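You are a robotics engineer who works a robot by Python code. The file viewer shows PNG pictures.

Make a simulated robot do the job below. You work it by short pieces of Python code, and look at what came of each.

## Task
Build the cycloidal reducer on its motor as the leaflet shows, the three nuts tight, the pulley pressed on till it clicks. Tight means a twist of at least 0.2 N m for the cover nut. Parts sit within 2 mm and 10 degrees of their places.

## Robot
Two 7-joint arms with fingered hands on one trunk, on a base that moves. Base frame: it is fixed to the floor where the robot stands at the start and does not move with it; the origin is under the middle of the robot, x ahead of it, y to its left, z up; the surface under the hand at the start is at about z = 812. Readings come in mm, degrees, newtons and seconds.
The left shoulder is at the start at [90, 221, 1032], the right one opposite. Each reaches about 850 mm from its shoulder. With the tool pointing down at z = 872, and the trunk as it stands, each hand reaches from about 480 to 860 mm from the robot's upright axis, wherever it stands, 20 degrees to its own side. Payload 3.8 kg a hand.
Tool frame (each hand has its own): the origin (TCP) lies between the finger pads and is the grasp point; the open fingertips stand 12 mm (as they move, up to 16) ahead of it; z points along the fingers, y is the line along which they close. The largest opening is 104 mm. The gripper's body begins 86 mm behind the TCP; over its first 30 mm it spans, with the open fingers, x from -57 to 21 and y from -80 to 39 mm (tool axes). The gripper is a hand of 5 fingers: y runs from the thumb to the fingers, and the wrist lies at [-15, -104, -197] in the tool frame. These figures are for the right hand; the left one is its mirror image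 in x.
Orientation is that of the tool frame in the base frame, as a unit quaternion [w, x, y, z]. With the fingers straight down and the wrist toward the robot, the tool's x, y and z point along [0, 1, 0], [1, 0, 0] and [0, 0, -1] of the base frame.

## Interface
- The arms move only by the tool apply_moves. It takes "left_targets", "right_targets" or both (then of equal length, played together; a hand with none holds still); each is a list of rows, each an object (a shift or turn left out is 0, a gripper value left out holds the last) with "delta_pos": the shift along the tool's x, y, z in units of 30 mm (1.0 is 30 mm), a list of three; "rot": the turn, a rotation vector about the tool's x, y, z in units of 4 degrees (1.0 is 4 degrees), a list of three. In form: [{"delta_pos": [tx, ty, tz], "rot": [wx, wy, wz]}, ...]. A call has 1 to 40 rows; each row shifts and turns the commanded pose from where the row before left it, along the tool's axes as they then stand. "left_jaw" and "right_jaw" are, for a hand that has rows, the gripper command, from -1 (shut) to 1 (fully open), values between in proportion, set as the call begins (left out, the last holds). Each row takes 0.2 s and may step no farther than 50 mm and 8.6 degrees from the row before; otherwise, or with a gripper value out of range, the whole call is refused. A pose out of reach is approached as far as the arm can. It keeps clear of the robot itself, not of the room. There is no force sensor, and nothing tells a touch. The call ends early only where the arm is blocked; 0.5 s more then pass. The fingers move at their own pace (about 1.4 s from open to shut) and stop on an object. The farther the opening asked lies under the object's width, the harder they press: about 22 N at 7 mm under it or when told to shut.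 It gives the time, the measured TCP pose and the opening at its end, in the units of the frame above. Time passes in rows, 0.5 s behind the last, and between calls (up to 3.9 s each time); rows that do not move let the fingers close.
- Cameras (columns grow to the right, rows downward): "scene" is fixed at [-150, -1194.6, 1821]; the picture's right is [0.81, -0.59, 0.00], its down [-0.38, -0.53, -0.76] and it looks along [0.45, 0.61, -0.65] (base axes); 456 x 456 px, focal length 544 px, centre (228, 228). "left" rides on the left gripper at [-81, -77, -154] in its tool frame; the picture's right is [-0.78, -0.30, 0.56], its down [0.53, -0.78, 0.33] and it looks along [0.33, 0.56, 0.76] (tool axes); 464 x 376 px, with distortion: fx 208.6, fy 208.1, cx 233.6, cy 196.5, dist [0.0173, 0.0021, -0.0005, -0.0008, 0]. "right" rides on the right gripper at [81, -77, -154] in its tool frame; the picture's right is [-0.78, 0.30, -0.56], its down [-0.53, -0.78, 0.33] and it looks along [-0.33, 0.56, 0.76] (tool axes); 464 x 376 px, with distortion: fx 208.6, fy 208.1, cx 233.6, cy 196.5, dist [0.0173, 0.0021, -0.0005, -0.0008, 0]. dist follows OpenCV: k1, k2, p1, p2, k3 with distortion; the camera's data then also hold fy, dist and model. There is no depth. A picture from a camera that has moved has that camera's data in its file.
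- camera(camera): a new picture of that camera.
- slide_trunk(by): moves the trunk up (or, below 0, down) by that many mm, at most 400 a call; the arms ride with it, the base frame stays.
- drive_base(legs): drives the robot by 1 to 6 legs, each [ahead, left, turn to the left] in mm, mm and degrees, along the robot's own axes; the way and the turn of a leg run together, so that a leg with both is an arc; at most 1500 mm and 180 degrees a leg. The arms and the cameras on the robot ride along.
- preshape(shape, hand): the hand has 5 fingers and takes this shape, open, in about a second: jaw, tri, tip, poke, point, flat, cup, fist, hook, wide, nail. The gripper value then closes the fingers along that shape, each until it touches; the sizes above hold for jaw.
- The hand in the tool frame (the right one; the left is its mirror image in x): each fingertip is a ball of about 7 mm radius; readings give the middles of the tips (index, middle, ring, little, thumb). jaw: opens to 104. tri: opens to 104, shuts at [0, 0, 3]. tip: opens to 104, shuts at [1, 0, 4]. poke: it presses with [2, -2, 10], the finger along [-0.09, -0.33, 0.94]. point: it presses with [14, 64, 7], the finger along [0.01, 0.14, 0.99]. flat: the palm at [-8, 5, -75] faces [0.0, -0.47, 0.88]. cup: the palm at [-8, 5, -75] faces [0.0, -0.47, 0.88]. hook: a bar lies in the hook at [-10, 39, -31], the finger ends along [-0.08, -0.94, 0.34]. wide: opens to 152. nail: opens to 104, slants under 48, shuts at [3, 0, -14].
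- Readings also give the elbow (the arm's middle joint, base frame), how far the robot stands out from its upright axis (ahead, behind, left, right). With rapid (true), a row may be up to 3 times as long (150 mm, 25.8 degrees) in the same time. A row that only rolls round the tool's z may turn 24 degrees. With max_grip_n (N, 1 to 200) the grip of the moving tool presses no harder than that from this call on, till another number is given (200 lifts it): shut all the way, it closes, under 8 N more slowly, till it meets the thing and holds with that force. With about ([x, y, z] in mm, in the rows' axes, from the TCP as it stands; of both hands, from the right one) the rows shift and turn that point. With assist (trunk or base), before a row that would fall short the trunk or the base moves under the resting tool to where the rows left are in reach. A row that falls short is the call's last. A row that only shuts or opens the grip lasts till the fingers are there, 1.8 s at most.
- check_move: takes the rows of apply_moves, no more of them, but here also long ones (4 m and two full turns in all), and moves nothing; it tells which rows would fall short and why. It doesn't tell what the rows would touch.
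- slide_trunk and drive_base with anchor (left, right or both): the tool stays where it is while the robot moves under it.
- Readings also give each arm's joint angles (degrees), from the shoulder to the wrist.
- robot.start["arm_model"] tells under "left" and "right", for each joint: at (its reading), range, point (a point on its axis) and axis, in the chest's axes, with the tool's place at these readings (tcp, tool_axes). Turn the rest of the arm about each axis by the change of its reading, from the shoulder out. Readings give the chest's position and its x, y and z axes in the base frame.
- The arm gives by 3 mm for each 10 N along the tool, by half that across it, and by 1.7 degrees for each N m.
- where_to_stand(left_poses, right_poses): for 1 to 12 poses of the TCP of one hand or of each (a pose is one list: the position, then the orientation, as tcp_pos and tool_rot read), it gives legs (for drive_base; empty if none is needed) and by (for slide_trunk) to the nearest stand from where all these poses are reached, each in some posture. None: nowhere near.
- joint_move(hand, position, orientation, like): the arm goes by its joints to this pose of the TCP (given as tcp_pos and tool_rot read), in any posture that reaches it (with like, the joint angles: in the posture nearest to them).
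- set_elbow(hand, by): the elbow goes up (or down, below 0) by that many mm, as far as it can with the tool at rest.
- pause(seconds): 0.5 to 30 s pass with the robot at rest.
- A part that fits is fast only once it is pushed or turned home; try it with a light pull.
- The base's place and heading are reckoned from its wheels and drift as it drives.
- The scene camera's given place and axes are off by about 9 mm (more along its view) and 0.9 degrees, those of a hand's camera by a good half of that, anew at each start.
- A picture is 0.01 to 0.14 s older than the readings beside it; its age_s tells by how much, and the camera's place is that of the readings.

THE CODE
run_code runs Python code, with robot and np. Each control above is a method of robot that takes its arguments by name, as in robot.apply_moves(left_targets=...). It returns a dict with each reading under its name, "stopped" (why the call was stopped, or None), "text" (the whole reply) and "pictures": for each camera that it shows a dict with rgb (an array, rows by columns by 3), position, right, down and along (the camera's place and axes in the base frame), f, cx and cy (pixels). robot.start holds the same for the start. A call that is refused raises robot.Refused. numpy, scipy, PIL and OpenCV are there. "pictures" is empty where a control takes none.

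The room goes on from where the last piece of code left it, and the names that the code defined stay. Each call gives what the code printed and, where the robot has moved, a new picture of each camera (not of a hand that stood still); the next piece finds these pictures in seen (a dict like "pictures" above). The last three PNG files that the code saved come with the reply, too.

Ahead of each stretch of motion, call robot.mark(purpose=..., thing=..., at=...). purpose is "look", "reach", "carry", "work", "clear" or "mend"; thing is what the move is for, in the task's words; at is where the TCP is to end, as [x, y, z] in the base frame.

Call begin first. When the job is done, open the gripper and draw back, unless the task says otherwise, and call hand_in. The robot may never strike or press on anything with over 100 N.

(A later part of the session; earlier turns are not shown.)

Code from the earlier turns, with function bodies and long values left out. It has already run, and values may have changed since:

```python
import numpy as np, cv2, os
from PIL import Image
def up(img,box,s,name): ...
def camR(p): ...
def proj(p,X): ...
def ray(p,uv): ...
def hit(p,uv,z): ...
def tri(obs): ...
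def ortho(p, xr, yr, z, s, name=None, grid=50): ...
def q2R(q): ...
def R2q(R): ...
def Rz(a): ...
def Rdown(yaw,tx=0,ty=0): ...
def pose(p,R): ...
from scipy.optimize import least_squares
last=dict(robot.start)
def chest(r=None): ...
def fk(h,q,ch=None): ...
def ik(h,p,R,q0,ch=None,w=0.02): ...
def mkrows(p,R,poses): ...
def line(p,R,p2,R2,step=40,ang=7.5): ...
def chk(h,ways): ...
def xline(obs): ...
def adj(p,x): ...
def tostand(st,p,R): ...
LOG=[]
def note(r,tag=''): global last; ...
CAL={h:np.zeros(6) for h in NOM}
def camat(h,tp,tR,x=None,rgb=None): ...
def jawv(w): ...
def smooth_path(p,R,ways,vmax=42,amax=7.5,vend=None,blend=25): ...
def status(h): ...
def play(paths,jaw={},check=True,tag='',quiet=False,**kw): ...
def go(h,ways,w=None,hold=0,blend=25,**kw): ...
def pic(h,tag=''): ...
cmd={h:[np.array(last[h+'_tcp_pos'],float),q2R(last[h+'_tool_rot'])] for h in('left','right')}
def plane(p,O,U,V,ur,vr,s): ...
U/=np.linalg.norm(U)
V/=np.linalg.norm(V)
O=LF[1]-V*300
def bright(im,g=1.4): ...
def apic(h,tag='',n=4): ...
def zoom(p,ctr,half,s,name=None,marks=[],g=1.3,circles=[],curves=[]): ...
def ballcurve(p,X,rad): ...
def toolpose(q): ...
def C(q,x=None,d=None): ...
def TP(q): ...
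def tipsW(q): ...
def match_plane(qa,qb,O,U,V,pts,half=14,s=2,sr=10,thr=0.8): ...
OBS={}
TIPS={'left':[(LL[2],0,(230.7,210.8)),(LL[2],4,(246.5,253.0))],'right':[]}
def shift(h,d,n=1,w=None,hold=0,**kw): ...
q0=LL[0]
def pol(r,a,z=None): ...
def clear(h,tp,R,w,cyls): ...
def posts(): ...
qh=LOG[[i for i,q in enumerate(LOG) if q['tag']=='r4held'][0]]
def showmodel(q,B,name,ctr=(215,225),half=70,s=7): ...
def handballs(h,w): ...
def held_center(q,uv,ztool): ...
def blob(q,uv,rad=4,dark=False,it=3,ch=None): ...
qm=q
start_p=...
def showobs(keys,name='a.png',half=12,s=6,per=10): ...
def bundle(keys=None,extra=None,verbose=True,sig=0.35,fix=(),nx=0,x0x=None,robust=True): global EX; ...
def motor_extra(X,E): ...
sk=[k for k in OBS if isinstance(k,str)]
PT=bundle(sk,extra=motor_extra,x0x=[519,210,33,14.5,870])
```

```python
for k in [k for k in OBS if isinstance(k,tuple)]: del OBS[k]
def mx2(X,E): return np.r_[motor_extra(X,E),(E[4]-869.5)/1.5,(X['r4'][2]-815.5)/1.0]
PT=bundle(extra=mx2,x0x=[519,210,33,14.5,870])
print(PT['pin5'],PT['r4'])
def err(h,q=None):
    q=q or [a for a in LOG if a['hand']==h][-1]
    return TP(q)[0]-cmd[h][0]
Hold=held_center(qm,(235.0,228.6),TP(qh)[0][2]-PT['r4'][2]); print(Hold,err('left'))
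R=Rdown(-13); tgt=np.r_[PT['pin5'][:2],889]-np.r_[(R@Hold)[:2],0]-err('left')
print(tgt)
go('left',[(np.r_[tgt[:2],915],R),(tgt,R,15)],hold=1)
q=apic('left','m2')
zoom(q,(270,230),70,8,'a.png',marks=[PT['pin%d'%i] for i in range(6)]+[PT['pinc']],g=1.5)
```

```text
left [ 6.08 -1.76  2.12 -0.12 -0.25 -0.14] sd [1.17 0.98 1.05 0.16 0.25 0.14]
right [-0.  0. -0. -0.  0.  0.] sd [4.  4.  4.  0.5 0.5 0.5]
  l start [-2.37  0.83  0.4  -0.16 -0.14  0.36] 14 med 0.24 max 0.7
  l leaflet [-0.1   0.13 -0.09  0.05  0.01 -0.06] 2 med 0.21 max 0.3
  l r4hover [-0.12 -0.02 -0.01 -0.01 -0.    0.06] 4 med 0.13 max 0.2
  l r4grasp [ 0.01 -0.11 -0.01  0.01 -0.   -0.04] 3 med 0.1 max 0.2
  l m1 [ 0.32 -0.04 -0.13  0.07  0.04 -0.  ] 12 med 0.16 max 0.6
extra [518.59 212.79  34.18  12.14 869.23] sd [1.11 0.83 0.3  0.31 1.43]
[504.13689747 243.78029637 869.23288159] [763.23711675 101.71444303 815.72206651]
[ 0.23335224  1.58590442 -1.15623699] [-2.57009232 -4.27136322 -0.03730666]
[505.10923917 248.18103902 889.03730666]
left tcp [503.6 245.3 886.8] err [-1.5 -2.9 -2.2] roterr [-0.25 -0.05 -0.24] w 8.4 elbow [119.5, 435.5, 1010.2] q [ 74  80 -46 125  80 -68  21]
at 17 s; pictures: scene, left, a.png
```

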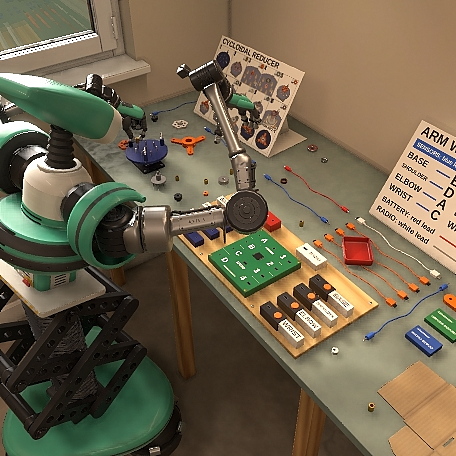

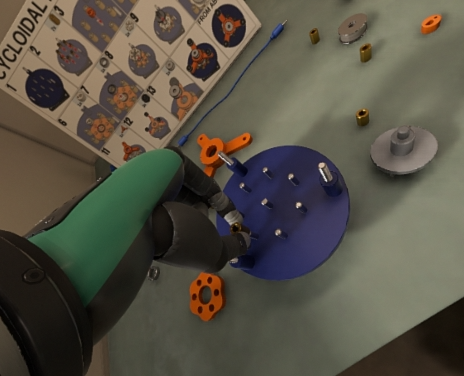

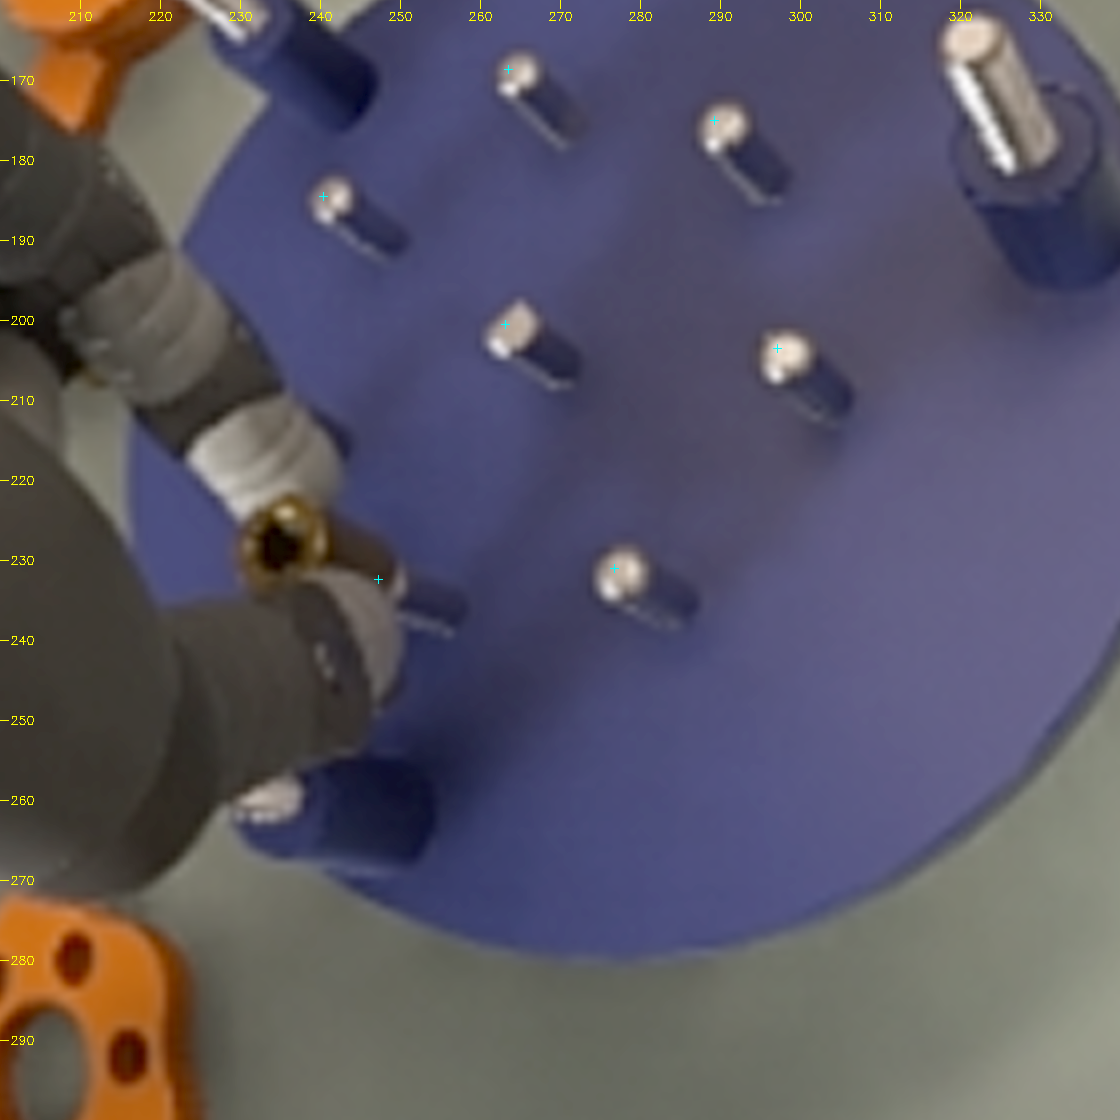

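```python
qm2=q
for k in ['pin%d'%i for i in range(5)]+['pinc']: OBS[k].append((qm2,blob(qm2,proj(C(qm2),PT[k])+[1,.5],4,ch=(1,1,0))))
for k in ('r1','r2','r3','covR'): OBS[k].append((qm2,blob(qm2,proj(C(qm2),PT[k])+[1,.5],3,True)))
PT=bundle(extra=mx2,x0x=[519,210,33,14.5,870])
zt=TP(qh)[0][2]-PT['r4'][2]
Hold=held_center(qm2,blob(qm2,(235,228.3),3,True),zt); tp,R=TP(qm2)
top=tp+R@Hold; bot=tp+R@(Hold+[0,0,15]); print(Hold,top,bot,PT['pin5'],PT['pin5'][:2]-bot[:2])
p5=PT['pin5']
zoom(qm2,(245,232),22,20,'a.png',circles=[(top,6),(top,3.3),(bot,6),(p5-[0,0,1],2.5),(np.r_[p5[:2],855],2.5)],marks=[p5],g=1.7)
showobs(['pin0','pin3','pinc','r1','r2','r3','covR'],'b.png')
```

```text
left [ 5.8  -1.94  1.61 -0.14 -0.26 -0.18] sd [1.11 0.93 1.   0.14 0.23 0.12]
right [-0.  0. -0. -0.  0.  0.] sd [4.  4.  4.  0.5 0.5 0.5]
  l start [-2.88  0.81  0.35 -0.16 -0.13  0.35] 14 med 0.25 max 0.7
  l leaflet [-0.1   0.24 -0.09  0.07  0.01 -0.06] 2 med 0.21 max 0.3
  l r4hover [-0.15 -0.07 -0.04 -0.02  0.    0.06] 4 med 0.13 max 0.2
  l r4grasp [ 0.   -0.17 -0.09 -0.   -0.01 -0.04] 3 med 0.1 max 0.2
  l m1 [-0.02 -0.05 -0.34  0.06  0.06 -0.02] 12 med 0.14 max 0.7
  l m2 [ 0.41  0.01  0.36 -0.   -0.02  0.02] 10 med 0.1 max 0.2
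extra [518.42 212.65  34.27  12.04 868.6 ] sd [1.07 0.78 0.28 0.24 1.32]
[ 0.24120708  1.66253884 -1.3752412 ] [505.28525396 245.37896375 888.42212773] [505.30197049 245.31078137 873.422292  ] [503.98354157 243.74823711 868.59725094] [-1.31842892 -1.56254427]
at 17 s; pictures: a.png, b.png
```

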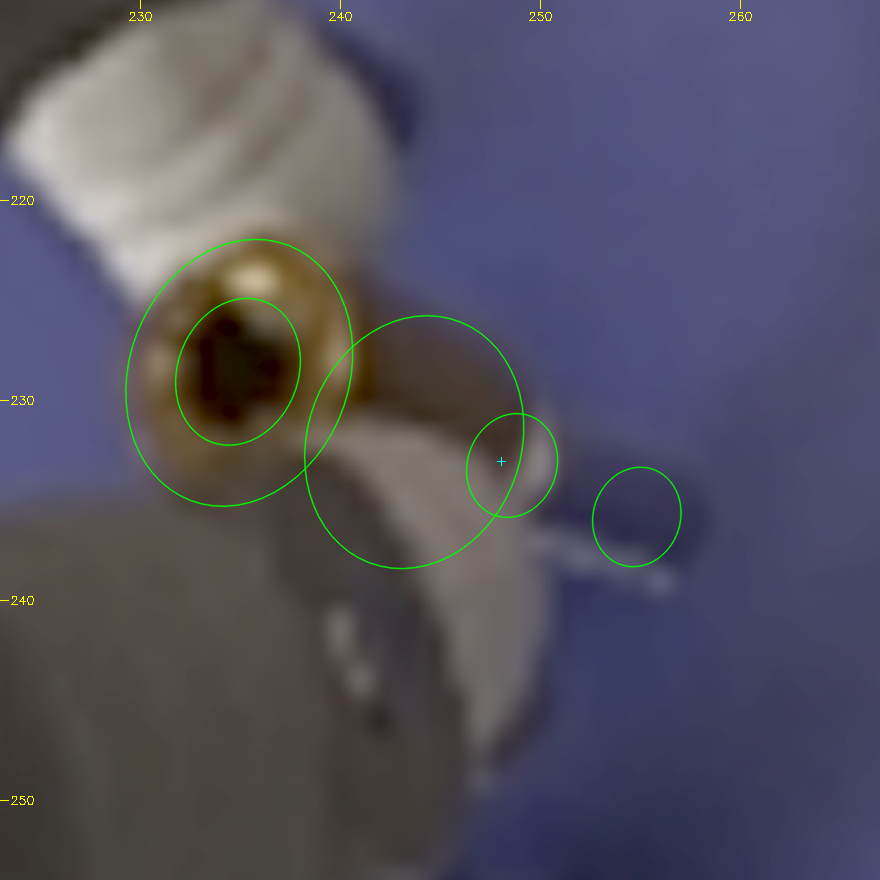

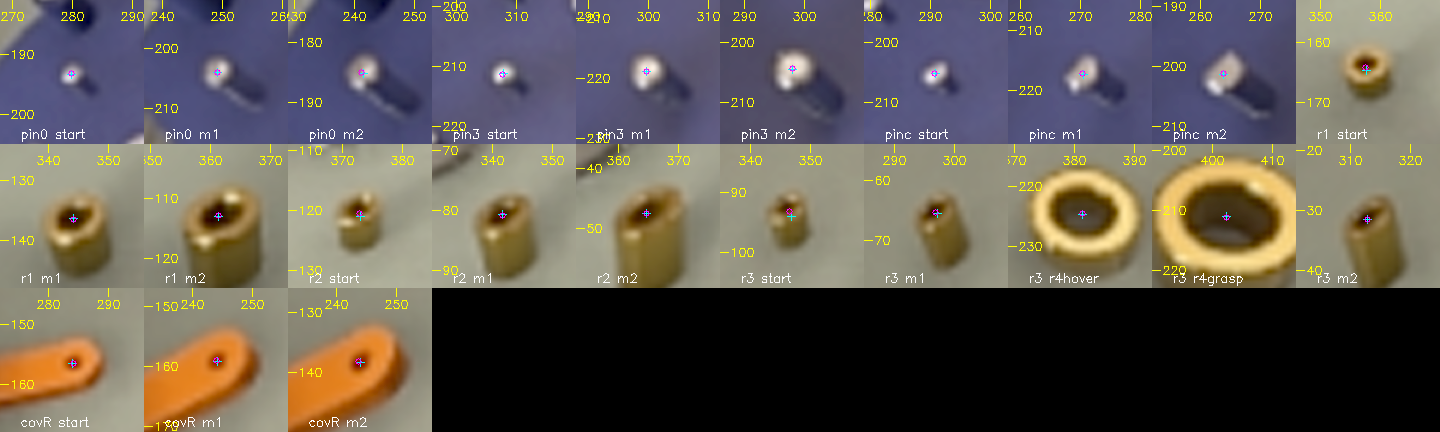

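```python
robot.mark(purpose='carry',thing='roller',at=[502.4,242.2,873.5])
p,R=cmd['left']; d=np.array([-1.3,-1.55,0])
play({'left':[(p+d+[0,0,z],R) for z in(-1,-3,-6.5,-10,-13.5,-13.5)]},check=False)
q=apic('left','m3'); tp,R=TP(q); top=tp+R@Hold; bot=tp+R@(Hold+[0,0,15]); print(top,bot,p5,last['left_fingertips'])
zoom(q,(245,225),45,11,'a.png',circles=[(top,6),(top,3.3),(bot,6),(np.r_[p5[:2],854],3)],marks=[PT['pin%d'%i] for i in range(5)]+[PT['pinc']],g=1.7)
```

```text
left tcp [502.9 244.8 875.4] err [-0.9 -1.8 -0.1] roterr [-0.25 -0.05 -0.24] w 8.8 elbow [119.3, 434.4, 1007.6] q [ 73  80 -47 125  78 -66  22]
[504.25130068 244.33826538 876.42219349] [504.2638796  244.27104711 861.42234938] [503.98354157 243.74823711 868.59725094] [[-0.9, 10.8, 3.7], [7.8, -1.4, -58.1], [25.6, -4.4, -66.8], [37.1, -5.9, -70.2], [0.6, -9.3, 3.6]]
at 19 s; pictures: scene, left, a.png
```

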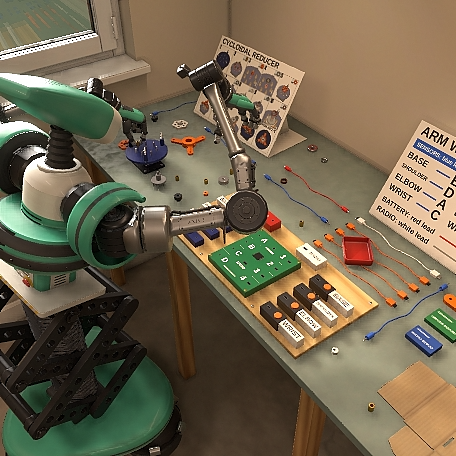

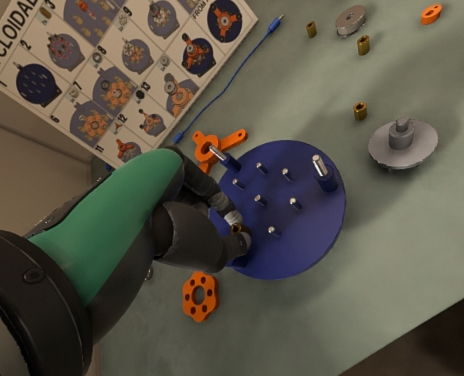

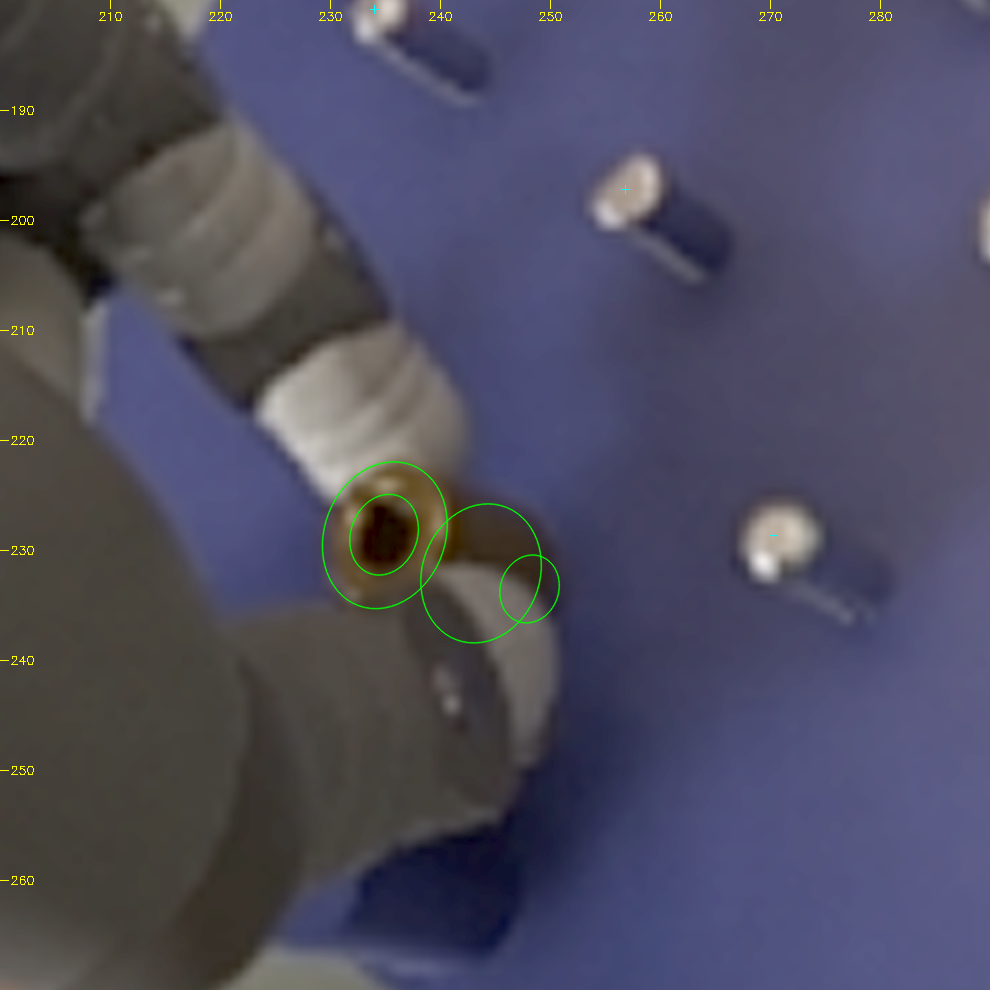

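```python
robot.mark(purpose='clear',thing='roller',at=[503,244,925])
p,R=cmd['left']
play({'left':[(p+[0,0,z],R) for z in(0,0,0,6,20,40,52)]},jaw={'left':18},check=False)
q=apic('left','m4')
zoom(q,(275,225),60,9,'a.png',circles=[(np.r_[p5[:2],869],6),(np.r_[p5[:2],854],6)],g=1.6); print(last['left_fingertips'])
```

```text
left tcp [504.3 244.8 927.7] err [ 0.5 -1.8  0.2] roterr [-0.25 -0.05 -0.24] w 18.2 elbow [134.2, 432.5, 1008.0] q [ 78  77 -43 123  83 -75  21]
[[-0.7, 15.7, 3.7], [9.2, -4.5, -48.4], [25.2, -7.8, -56.0], [37.5, -7.9, -62.5], [-0.5, -16.7, 3.0]]
at 21 s; pictures: scene, left, a.png
```

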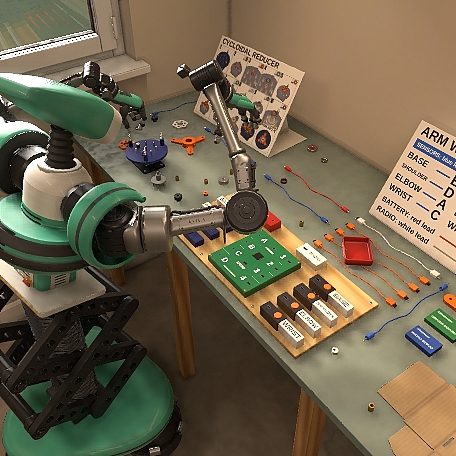

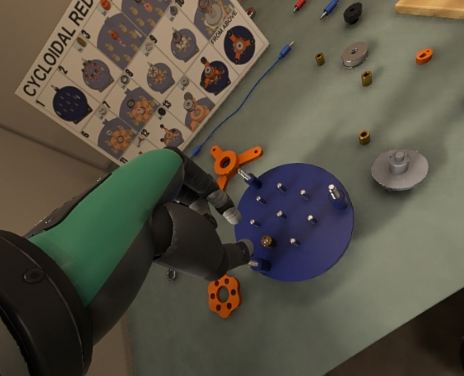

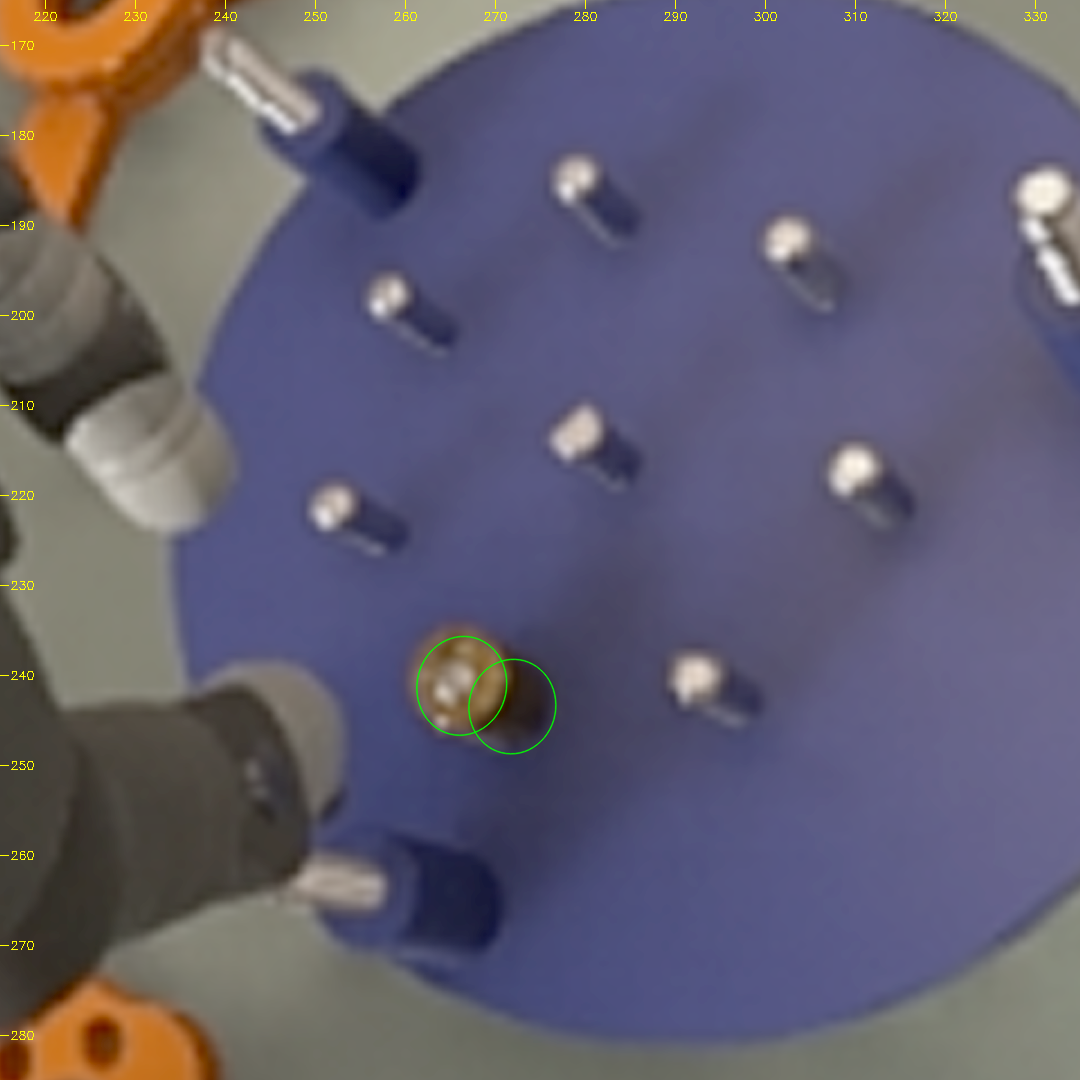

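```python
from scipy.ndimage import map_coordinates, gaussian_filter
qm4=q; qm3=[a for a in LOG if a['tag']=='m3'][0]
for a in (qm3,qm4):
    for k in ['pin%d'%i for i in range(5)]+['pinc']: OBS[k].append((a,blob(a,proj(C(a),PT[k]),4,ch=(1,1,0))))
    for k in ('r1','r2','r3','covR'): OBS[k].append((a,blob(a,proj(C(a),PT[k]),3,True)))
OBS['pin6']=[(q0,blob(q0,start_p[6],3,ch=(1,1,0))),(qm4,blob(qm4,(252.2,221.4),4,ch=(1,1,0)))]
PT=bundle(extra=mx2,x0x=[519,210,33,14.5,870])
MC=EX[:2].copy(); RP=EX[2]; PA=[EX[3]-i*360/7 for i in range(7)]; ZPIN=EX[4]
def blueness(im): im=im.astype(float); return im[...,2]-0.5*(im[...,0]+im[...,1])
def orange(im): im=im.astype(float); return im[...,0]-im[...,2]-0.5*(im[...,1]-im[...,2])
def gray(im): return im.astype(float).mean(2)
def circ(c,r,n=90,a0=0,a1=360):
    a=np.radians(np.linspace(a0,a1,n,endpoint=(a1-a0)<360)); return np.array(c,float)+r*np.c_[np.cos(a),np.sin(a),0*a]
def edges(g,uv,nrm,sr=3,sign=-1):
    """subpixel edge along normals; sign -1: g falls outward, 0: either"""
    t=np.arange(-sr-1,sr+1.01,0.25); Pn=uv[:,None,:]+t[None,:,None]*nrm[:,None,:]
    v=map_coordinates(g,[Pn[...,1],Pn[...,0]],order=3,mode='nearest')
    dv=(v[:,4:]-v[:,:-4]); dv=np.abs(dv) if sign==0 else dv*sign; tt=t[2:-2]
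    i=np.clip(dv.argmax(1),1,len(tt)-2); j=np.arange(len(uv))
    a,b,c=dv[j,i-1],dv[j,i],dv[j,i+1]; off=np.clip((a-c)/(2*(a-2*b+c)-1e-9),-1,1)
    inside=(uv[:,0]>3)&(uv[:,0]<g.shape[1]-4)&(uv[:,1]>3)&(uv[:,1]<g.shape[0]-4)
    return uv+(tt[i]+off*.25)[:,None]*nrm, b*inside
def normals(uv,closed=True):
    t=np.roll(uv,-1,0)-np.roll(uv,1,0) if closed else np.gradient(uv,axis=0)
    n=np.c_[t[:,1],-t[:,0]]; n/=np.linalg.norm(n,axis=1,keepdims=True)
    if np.mean(np.sum(n*(uv-uv.mean(0)),1))<0: n=-n
    return n
def plate_edges(q,c,rad,sr=3):
    cam=C(q); X=circ(c,rad,120); uv=proj(cam,X); n=normals(uv)
    far=np.sum((X[:,:2]-c[:2])*(cam['position'][:2]-X[:,:2]),1)<0
    g=blueness(q['rgb']); e,s=edges(g,uv,n,sr)
    out=map_coordinates(gray(q['rgb']),(e+3*n).T[::-1],order=1); gi=map_coordinates(g,(e-2.5*n).T[::-1],order=1)
    im=q['rgb'].astype(float); gr=map_coordinates(im[...,1]-im[...,0],(e+3*n).T[::-1],order=1)
    ok=far&(s>6)&(gi>15)&(out>60)&(gr>-4)
    return np.where(ok)[0],e[ok],n[ok]
x=np.r_[MC,854,70]
for it in range(3):
    E_=[(a,)+plate_edges(a,x[:3],x[3]) for a in (qm,qm2,qm3,qm4,q0)]
    f=lambda x:np.r_[np.concatenate([np.sum((proj(C(a),circ(x[:3],x[3],120)[i])-e)*n,1) for a,i,e,n in E_]),(x[:2]-MC)*30]
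    s=least_squares(f,x,loss='soft_l1',f_scale=.3); x=s.x
print(x.round(2),MC,[len(e[1]) for e in E_],np.median(np.abs(s.fun)))
ZP,RPL=x[2],x[3]
zoom(qm4,(285,222),75,7,'a.png',circles=[(x[:3],x[3])]+[(pol(60,a,ZP+z),r_) for a in(0,120,240) for z,r_ in((0,7),(25,7),(47,2.5))],marks=list(E_[3][2]),g=1.5)
```

```text
left [ 5.83 -1.92  1.29 -0.1  -0.32 -0.19] sd [1.05 0.89 0.96 0.13 0.21 0.1 ]
right [-0.  0. -0. -0.  0.  0.] sd [4.  4.  4.  0.5 0.5 0.5]
  l start [-2.6   1.    0.37 -0.16 -0.12  0.34] 15 med 0.26 max 0.7
  l leaflet [-0.07  0.29 -0.09  0.08  0.01 -0.06] 2 med 0.21 max 0.3
  l r4hover [-0.14 -0.08 -0.05 -0.02  0.    0.06] 4 med 0.14 max 0.2
  l r4grasp [-0.02 -0.21 -0.13 -0.   -0.01 -0.04] 3 med 0.1 max 0.2
  l m1 [ 0.1   0.01 -0.26  0.05  0.05 -0.03] 12 med 0.17 max 0.7
  l m2 [ 0.46  0.05  0.39 -0.01 -0.03  0.01] 10 med 0.1 max 0.2
  l m3 [ 0.36  0.07  0.31 -0.02 -0.02  0.02] 10 med 0.12 max 0.2
  l m4 [-0.55 -0.17 -0.36  0.01  0.04  0.  ] 11 med 0.16 max 0.2
extra [518.83 212.73  34.44  12.03 868.05] sd [1.01 0.75 0.25 0.19 1.21]
[518.83 212.73 851.91  70.76] [518.82711512 212.73319181] [55, 55, 47, 57, 66] 0.08685974853730842
at 21 s; pictures: a.png
```

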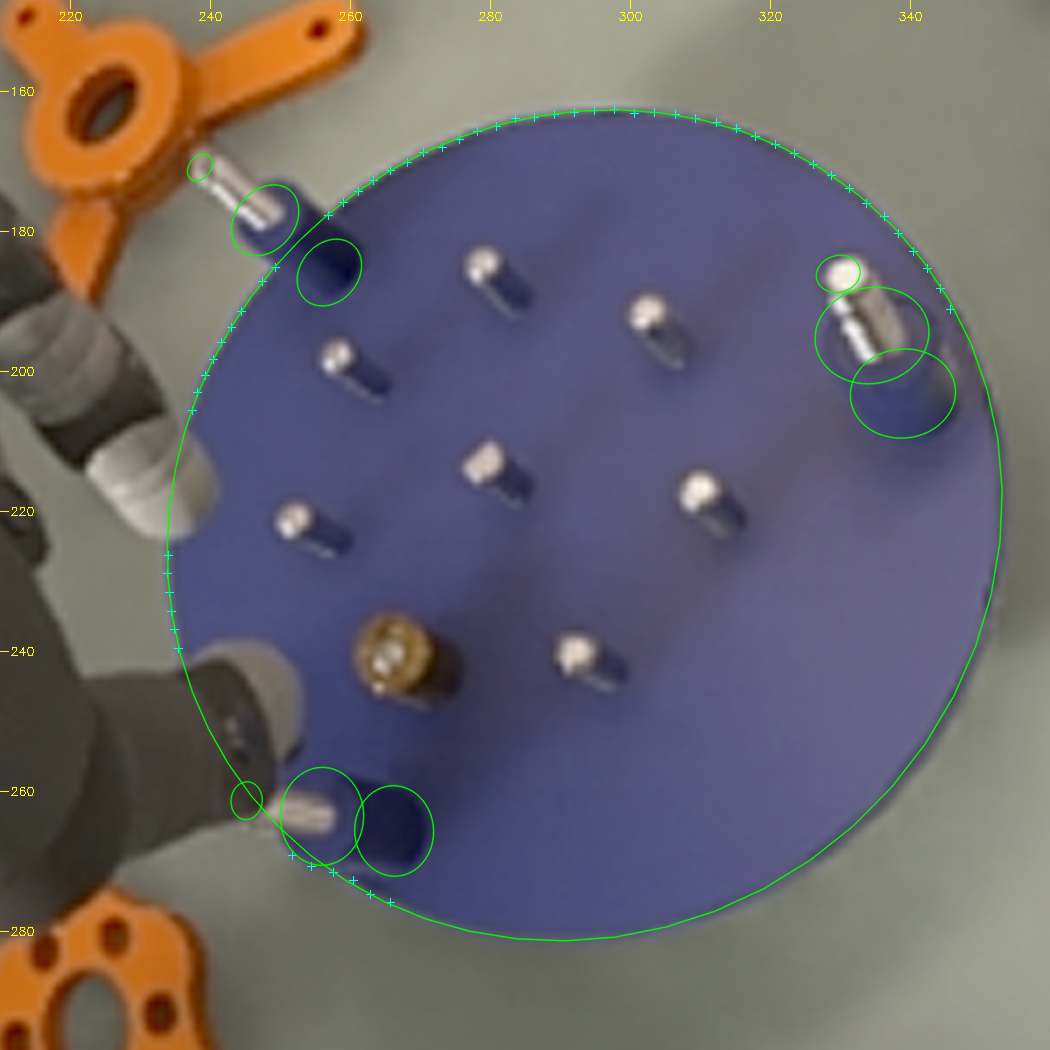

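```python
def locate(q,pins=(),sr=3,verbose=True,extra=()):
    """tie a picture's pose to the motor by the rim and bare pins"""
    d=np.zeros(6); q['d']=d
    for it in range(3):
        c=np.r_[MC,ZP]; i,e,n=plate_edges(q,c,RPL,sr if it else sr+1); Xr=circ(c,RPL,120)[i]
        Xp=[pol(RP,PA[k],ZPIN) for k in pins]; up_=[blob(q,proj(C(q),X),4,ch=(1,1,0)) for X in Xp]
        Xp+=[X for X,_ in extra]; up_+=[u for _,u in extra]
        def f(d):
            cam=C(q,None,d); r=[np.sum((proj(cam,Xr)-e)*n,1)/0.5]
            if Xp: r.append((proj(cam,np.array(Xp))-np.array(up_)).ravel()/.25)
            return np.r_[np.concatenate(r),d/np.array([.7,.7,.6,.15,.15,.15])]
        s=least_squares(f,d,loss='soft_l1',f_scale=1.0); d=s.x; q['d']=d
    if verbose: print('locate',d.round(2),'rim pts',len(i),'med',np.median(np.abs(s.fun[:len(i)])*.5).round(2),'pins',(s.fun[len(i):-6]*.25).round(1))
    return d
PINCH={'left':np.array([-0.3,0.3,0]),'right':np.array([0.3,0.3,0])}
ZR=815.5
def hover_over(h,X,yaw,via=(),w=28,dz=26,tag='hov',R=None):
    R=Rdown(yaw) if R is None else R; e=ERR[h]
    go(h,list(via)+[(np.r_[X[:2],X[2]+dz+25]-e,R),(np.r_[X[:2],X[2]+dz]-e,R,25)],w=w,hold=1)
    return apic(h,tag)
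def find_roller(q,X,rad=3,show='a.png'):
    uv=proj(C(q),X)
    if rad>3: uv=blob(q,uv,rad,True)
    uv=blob(q,uv,3,True); Y=hit(C(q),uv,X[2])
    if show: zoom(q,Y,35,10,show,circles=[(Y,6),(Y,3.3),(Y-[0,0,15],6)],g=1.7)
    return Y
ERR={'left':np.array([0.,-1.8,-.5]),'right':np.zeros(3)}
X=PT['r1'].copy(); X[2]=ZR
robot.mark(purpose='reach',thing='roller',at=list(X))
q=hover_over('left',X,-50,via=[((535,125,930),Rdown(-40))],tag='r1hover')
Y=find_roller(q,X); print(X,Y,err('left'))
```

```text
left tcp [546.6  74.9 843.6] err [-0.4 -0.3  1.6] roterr [-0.15  0.07 -0.01] w 27.3 elbow [255.8, 375.1, 945.0] q [ 78  48 -56 113  79 -71  -3]
[547.03930557  73.41719719 815.5       ] [547.50135947  74.32438467 815.5       ] [-0.302133   -0.87558887  1.27236837]
at 23 s; pictures: scene, left, a.png
```

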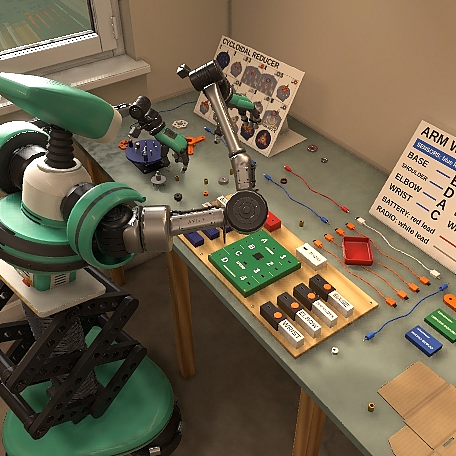

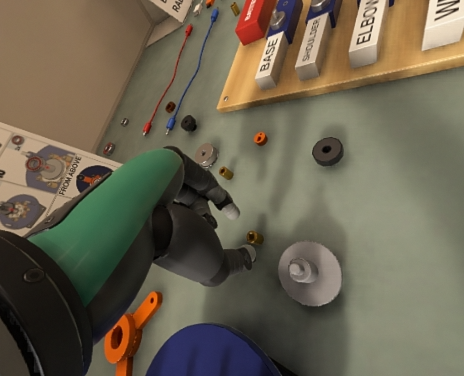

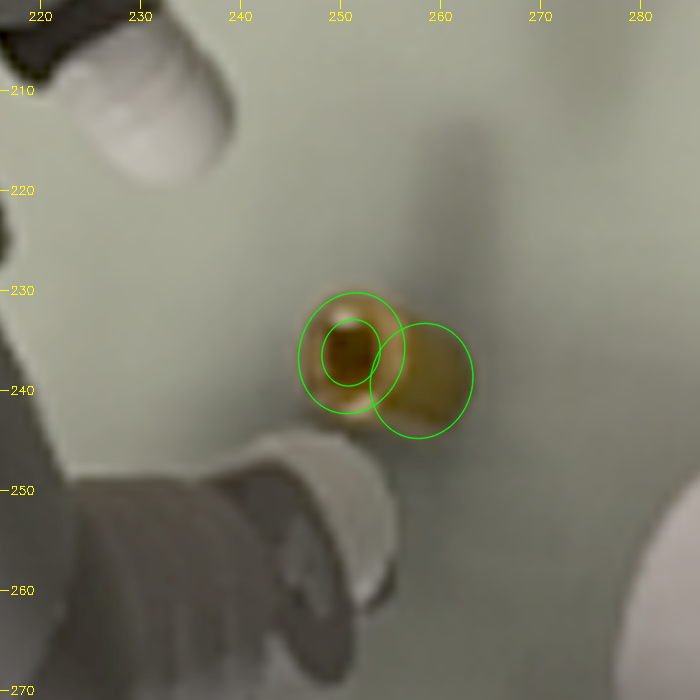

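```python
HOLD={}
def grasp_roller(h,Y,tag):
    R=cmd[h][1]; e=err(h)
    tgt=np.r_[Y[:2],Y[2]-0.3]-R@PINCH[h]-e
    go(h,[(tgt,R,15)],hold=1)
    q=apic(h,tag+'g'); Y=find_roller(q,Y,show=None); tp,Rm=TP(q)
    d=np.r_[Y[:2],Y[2]-0.3]-(tp+Rm@PINCH[h]); print('offset before closing',d.round(1))
    if np.abs(d).max()>5: print('too far, not closing'); return None
    d=np.where(np.abs(d)>[.6,.6,1.2],d,0)
    shift(h,d,w=0,hold=3,max_grip_n=10)
    q=apic(h,tag+'h'); tp,Rm=TP(q); zt=tp[2]-Y[2]
    ct=camat(h,np.zeros(3),np.eye(3)); uv=blob(q,proj(ct,np.r_[PINCH[h][:2],zt]),3,True)
    HOLD[h]=held_center(q,uv,zt); print('hold',HOLD[h].round(2),'tips',last[h+'_fingertips'][0],last[h+'_fingertips'][4])
    top=tp+Rm@HOLD[h]; zoom(q,top,30,11,'a.png',circles=[(top,6),(top,3.3),(top-[0,0,15],6)],g=1.7)
    return q
OBS['r1'].append((q,proj(C(q),Y)))
for k in('r2',): OBS[k].append((q,blob(q,proj(C(q),PT[k]),3,True)))
OBS['covR'].append((q,blob(q,proj(C(q),PT['covR']),3,True)))
q=grasp_roller('left',Y,'r1')
```

```text
left tcp [547.9  74.2 815.5] err [ 0.1 -1.4  1.6] roterr [-0.25  0.03  0.13] w 27.3 elbow [251.1, 374.5, 936.0] q [ 75  48 -57 112  76 -68  -4]
offset before closing [-1.6  0.3  0.3]
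left tcp [547.1  73.5 815.3] err [ 0.9 -2.1  1.4] roterr [-0.25  0.03  0.13] w 8.8 elbow [251.4, 373.2, 936.4] q [ 75  48 -57 113  76 -68  -4]
hold [ 1.69  1.22 -0.83] tips [-1.2, 10.8, 3.8] [-0.3, -10.6, 3.1]
at 25 s; pictures: scene, left, a.png
```

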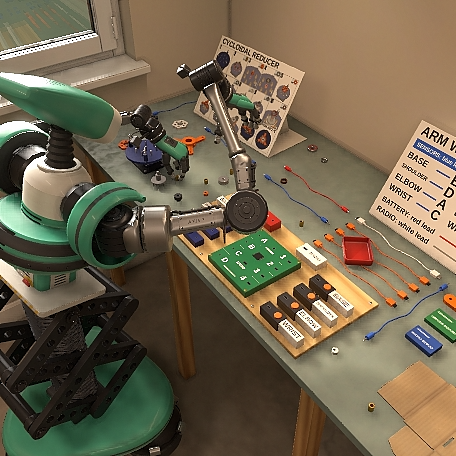

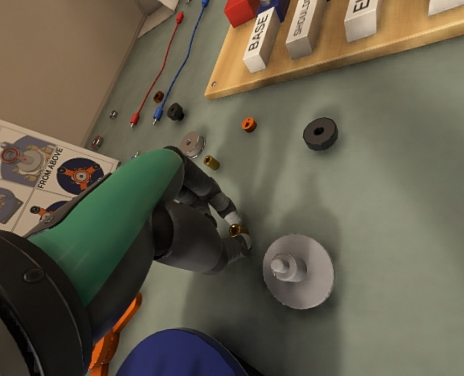

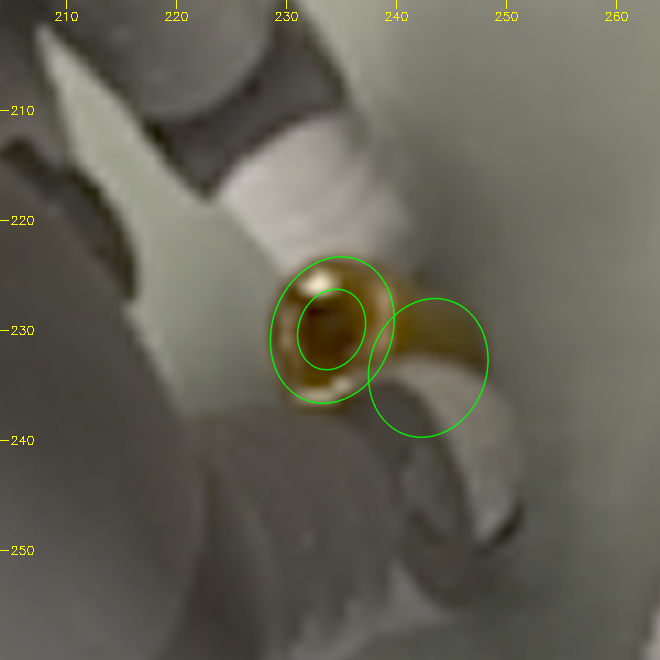

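```python
def pinX(i): return pol(RP,PA[i],ZPIN)
def carry_roller(h,i,yaw,via,tag):
    R=Rdown(yaw); e=ERRM[h]
    robot.mark(purpose='carry',thing='roller',at=list(pol(RP,PA[i],ZPIN+5)))
    tgt=pinX(i)+[0,0,23]-R@HOLD[h]-e
    p,R0_=cmd[h]
    go(h,[(p+[0,0,30],R0_,25)]+via+[(np.r_[tgt[:2],932],R),(tgt,R,20)],hold=2,blend=18)
    return apic(h,tag)
def roller_offset(q,i,pins,show='a.png'):
    h=q['hand']; locate(q,pins); tp,R=TP(q)
    ct=camat(h,np.zeros(3),np.eye(3)); uv=blob(q,proj(ct,HOLD[h]),3,True); H=held_center(q,uv,HOLD[h][2])
    top=tp+R@H; bot=tp+R@(H+[0,0,15]); d=pinX(i)-bot
    print('hold now',H.round(2),'was',HOLD[h].round(2),'bottom',bot.round(1),'to pin',d.round(2)); 
    zoom(q,(262,220) if h=='left' else (205,220),55,10,show,circles=[(top,6),(top,3.3),(bot,6),(np.r_[MC,ZP],RPL)],marks=[pinX(k) for k in range(7)],g=1.7)
    return d
ERRM={'left':np.array([-.5,-2,0]),'right':np.zeros(3)}
q=carry_roller('left',1,-50,[((547,95,925),Rdown(-50))],'p1')
d=roller_offset(q,1,(2,3,4))
```

```text
left tcp [543.8 192.  889.8] err [-0.1 -0.7 -0.4] roterr [ 0.07  0.15 -0.01] w 8.9 elbow [209.5, 410.3, 973.8] q [ 77  60 -46 107  94 -77 -19]
locate [ 0.03 -0.52 -0.77 -0.   -0.03  0.08] rim pts 70 med 0.08 pins [-0.1  0.2  0.1 -0.   0.  -0.2]
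hold now [ 2.86  1.02 -0.83] was [ 1.69  1.22 -0.83] bottom [546.8 192.9 875.2] to pin [-1.34 -1.98 -7.16]
at 27 s; pictures: scene, left, a.png
```

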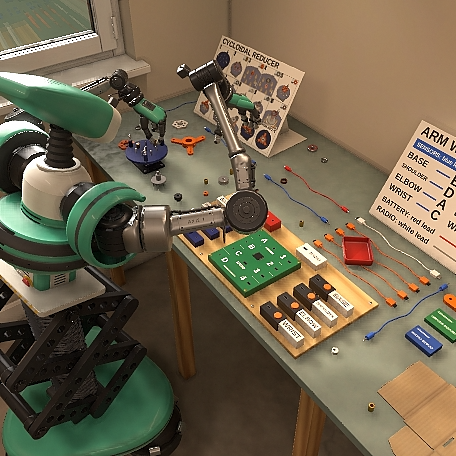

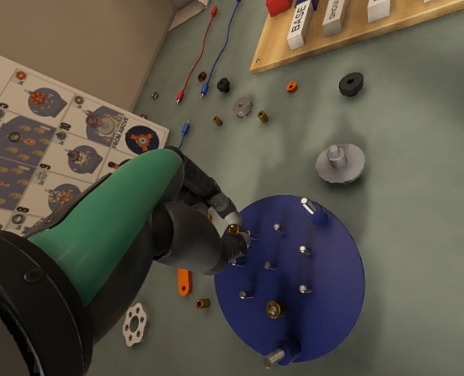

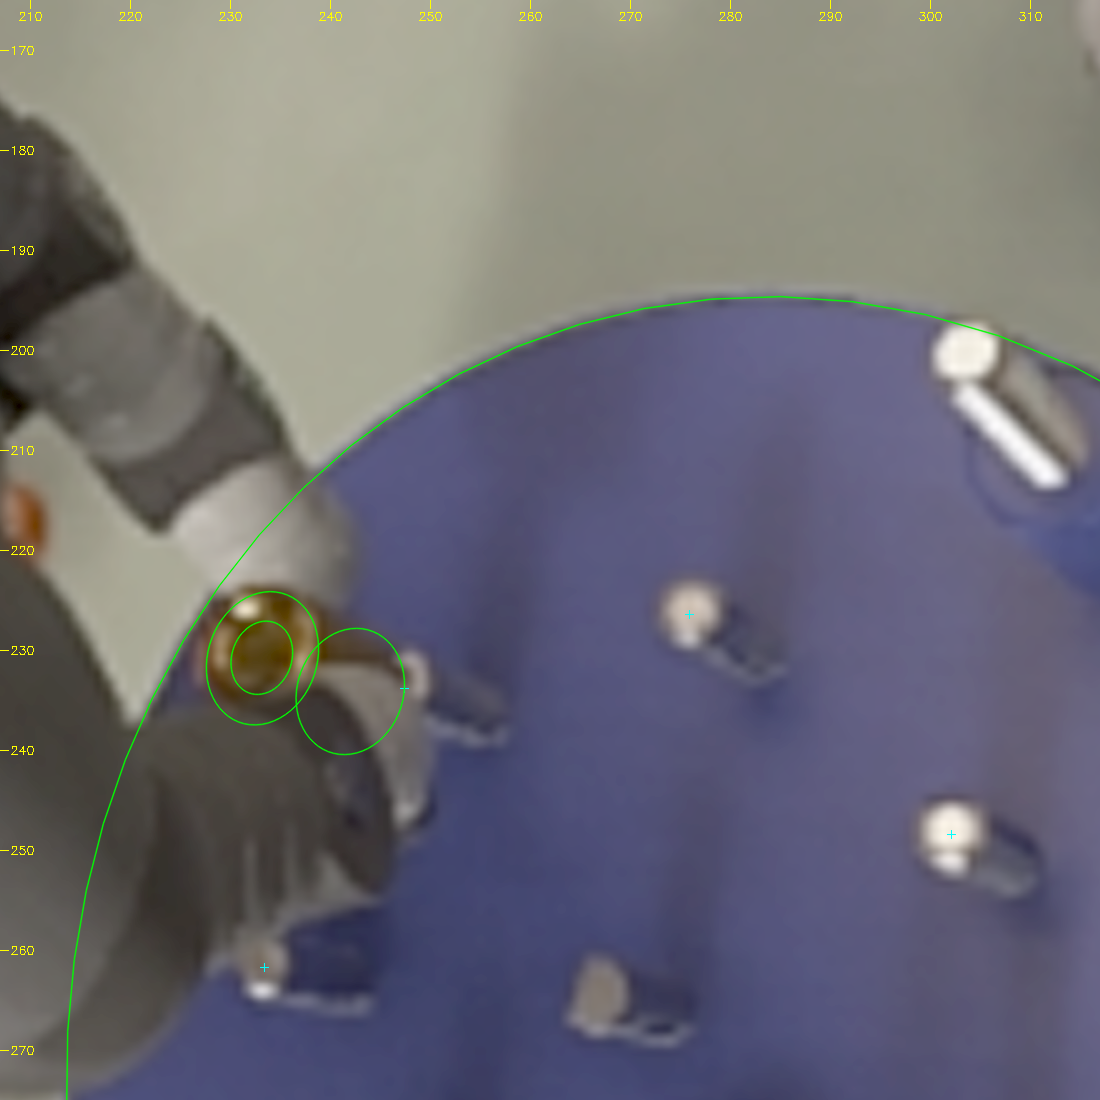

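```python
qp1=q
for k in ['pin2','pin3','pin4','pin6','pin0']: OBS[k].append((q,blob(q,proj(C(q),PT[k]),4,ch=(1,1,0))))
for k in ('r2','r3'): OBS[k].append((q,blob(q,proj(C(q),PT[k]),3,True)))
def refit(prior_z=True):
    global PT,MC,RP,PA,ZPIN,ZP,RPL
    def mx(X,E): return np.r_[motor_extra(X,E),(E[4]-869.5)/2.0,(X['r4'][2]-815.3)/1.0]
    PT=bundle(extra=mx,x0x=[519,212,34,12,869])
    MC=EX[:2].copy(); RP=EX[2]; PA=[EX[3]-i*360/7 for i in range(7)]; ZPIN=EX[4]
    ps=[]
    for k in OBS:
        if k.startswith('pin'):
            for a,_ in OBS[k]:
                if not any(a is b for b in ps): ps.append(a)
    x=np.r_[MC,ZPIN-16,RP*70/34]
    for it in range(3):
        E_=[(a,)+plate_edges(a,x[:3],x[3]) for a in ps]
        f=lambda x:np.r_[np.concatenate([np.sum((proj(C(a),circ(x[:3],x[3],120)[i])-e)*n,1) for a,i,e,n in E_]),(x[:2]-MC)*30]
        s=least_squares(f,x,loss='soft_l1',f_scale=.3); x=s.x
    ZP,RPL=x[2],x[3]; print('plate',x.round(2),np.median(np.abs(s.fun)).round(2))
refit()
d=roller_offset(q,1,(2,3,4),None)
zoom(q,(268,262),14,30,'a.png',g=1.6)
```

```text
left [ 6.06 -1.47  2.09 -0.17 -0.22 -0.19] sd [0.74 0.64 0.8  0.11 0.15 0.09]
right [-0.  0. -0. -0.  0.  0.] sd [4.  4.  4.  0.5 0.5 0.5]
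  l start [-2.62  0.62  0.36 -0.16 -0.11  0.34] 15 med 0.27 max 0.7
  l leaflet [-0.16  0.19 -0.11  0.07  0.02 -0.07] 2 med 0.22 max 0.3
  l r4hover [-0.12 -0.05 -0.01 -0.01 -0.    0.06] 4 med 0.14 max 0.2
  l r4grasp [ 0.06 -0.12 -0.04  0.   -0.01 -0.04] 3 med 0.1 max 0.2
  l m1 [ 0.1   0.08 -0.26  0.06  0.07 -0.02] 12 med 0.18 max 0.6
  l m2 [ 0.48  0.12  0.43 -0.01 -0.02  0.02] 10 med 0.13 max 0.2
  l m3 [ 0.39  0.14  0.34 -0.02 -0.02  0.04] 10 med 0.13 max 0.2
  l m4 [-0.54 -0.13 -0.31  0.01  0.05  0.01] 11 med 0.15 max 0.3
  l p1 [-0.03 -0.16 -0.11 -0.04 -0.06 -0.  ] 7 med 0.34 max 1.4
  l r1hover [-0.04 -0.1  -0.07  0.01  0.01 -0.01] 3 med 0.07 max 0.1
extra [519.91 213.24  34.58  12.13 867.01] sd [0.83 0.53 0.25 0.17 1.34]
plate [519.91 213.21 851.08  70.88] 0.11
locate [ 0.09  0.1  -0.7   0.03 -0.04  0.09] rim pts 70 med 0.07 pins [-0.2  0.1  0.1 -0.1  0.1 -0.1]
hold now [ 3.    1.3  -0.83] was [ 1.69  1.22 -0.83] bottom [547.1 193.4 875.3] to pin [-0.46 -2.04 -8.28]
at 27 s; pictures: a.png
```

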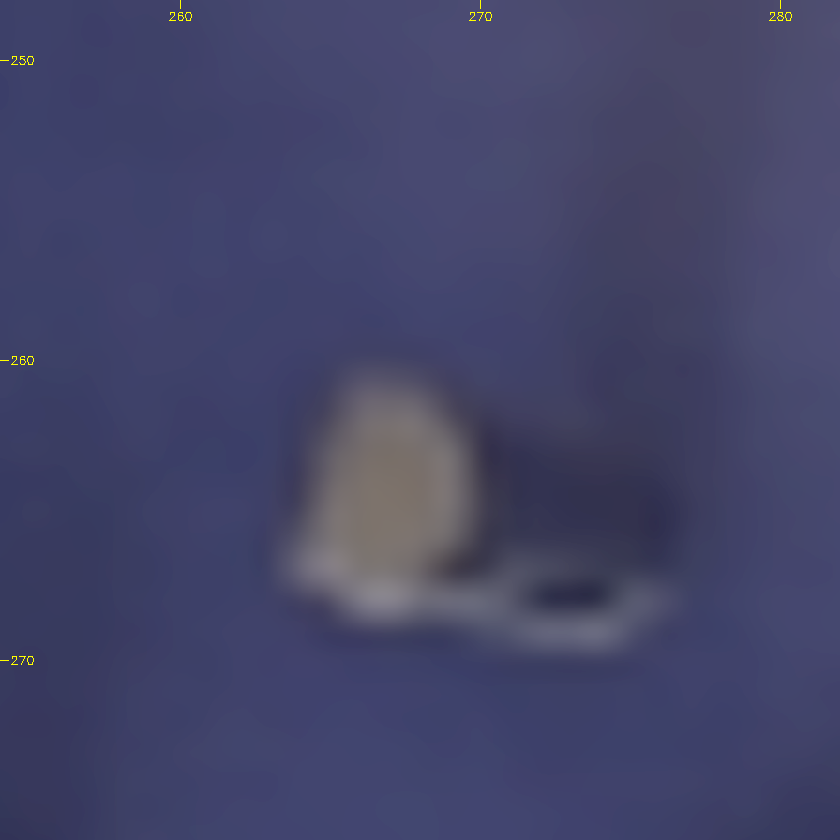

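```python
def insert_roller(h,i,d,tag,depth=8.5):
    p,R=cmd[h]; dz=d[2]-depth; dd=np.r_[d[:2],0]
    zs=[d[2]*0.3,d[2]*0.7]+list(np.linspace(d[2],dz,4))+[dz]
    play({h:[(p+dd+[0,0,z],R) for z in zs]},check=False)
    q=apic(h,tag); locate(q,verbose=False); tp,Rm=TP(q)
    ct=camat(h,np.zeros(3),np.eye(3)); uv=blob(q,proj(ct,HOLD[h]),3,True); H=held_center(q,uv,HOLD[h][2])
    top=tp+Rm@H; print('hold',H.round(2),'top vs pin',(top-pinX(i)).round(1))
    zoom(q,top,35,10,'a.png',circles=[(top,6),(top,3.3),(top-[0,0,15],6)],g=1.7)
    return top-pinX(i)
HOLD['left'][:2]=[3.0,1.3]
r_=insert_roller('left',1,np.array([-.8,-2.0,-7.8]),'p1in')
```

```text
left tcp [542.7 188.5 876.2] err [-0.4 -2.2  2.3] roterr [ 0.07  0.15 -0.01] w 8.9 elbow [202.4, 406.6, 966.3] q [ 76  60 -46 108  92 -75 -19]
hold [ 1.98  0.45 -0.83] top vs pin [-1.6 -1.2  9.8]
at 29 s; pictures: scene, left, a.png
```

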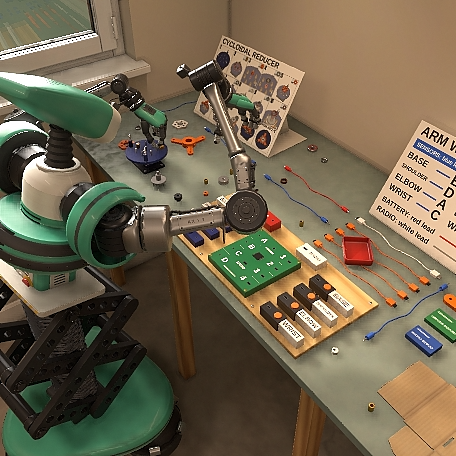

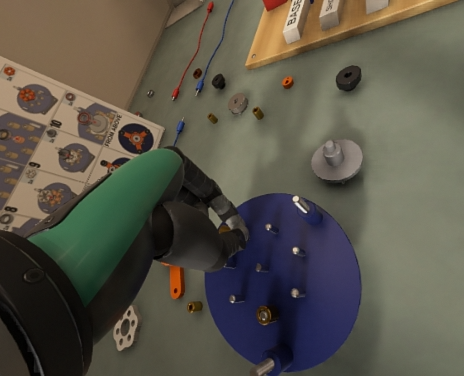

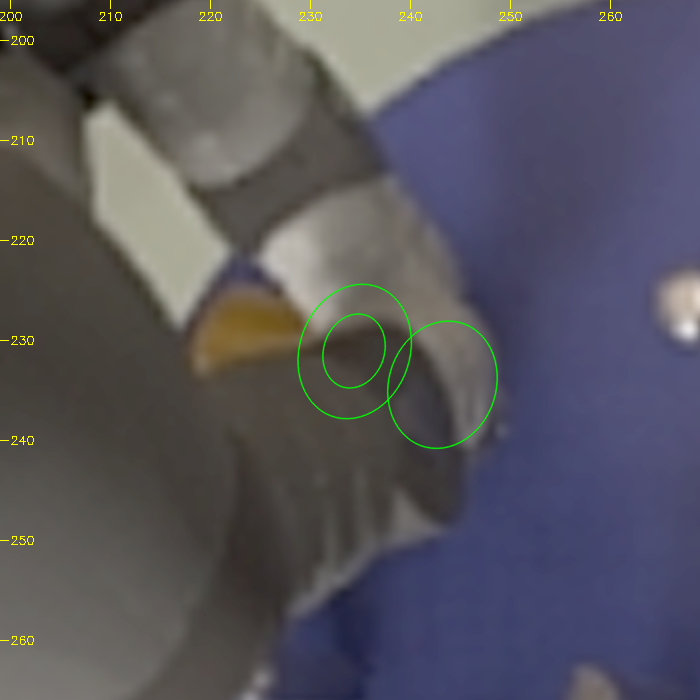

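```python
r=robot.pause(seconds=0.5); note(r); status('left'); print(last['left_fingertips'])
q=apic('left','p1x'); locate(q,(2,3,4))
zoom(q,(235,240),55,9,'a.png',marks=[pinX(k) for k in range(7)],g=1.7)
sc=apic('scene',n=6); zoom(sc,(150,145),30,16,'b.png',g=1.5,marks=[pinX(k) for k in range(7)])
qr=apic('right','park1'); Image.fromarray(qr['rgb']).save('c.png')
```

```text
left tcp [542.5 188.1 879.2] err [-0.6 -2.6  5.3] roterr [-0.04  0.11 -0.01] w 0.0 elbow [202.4, 406.6, 966.3] q [ 76  60 -46 108  93 -75 -19]
[[-0.9, 5.0, 3.5], [8.4, -3.8, -47.7], [25.2, -6.9, -56.3], [35.4, -8.7, -61.9], [-2.2, -5.2, 2.7]]
locate [ 0.3   0.38 -1.22  0.08  0.    0.1 ] rim pts 65 med 0.08 pins [-0.1 -0.1  0.1 -0.   0.1 -0.4]
at 30 s; pictures: scene, left, a.png, b.png, c.png
```

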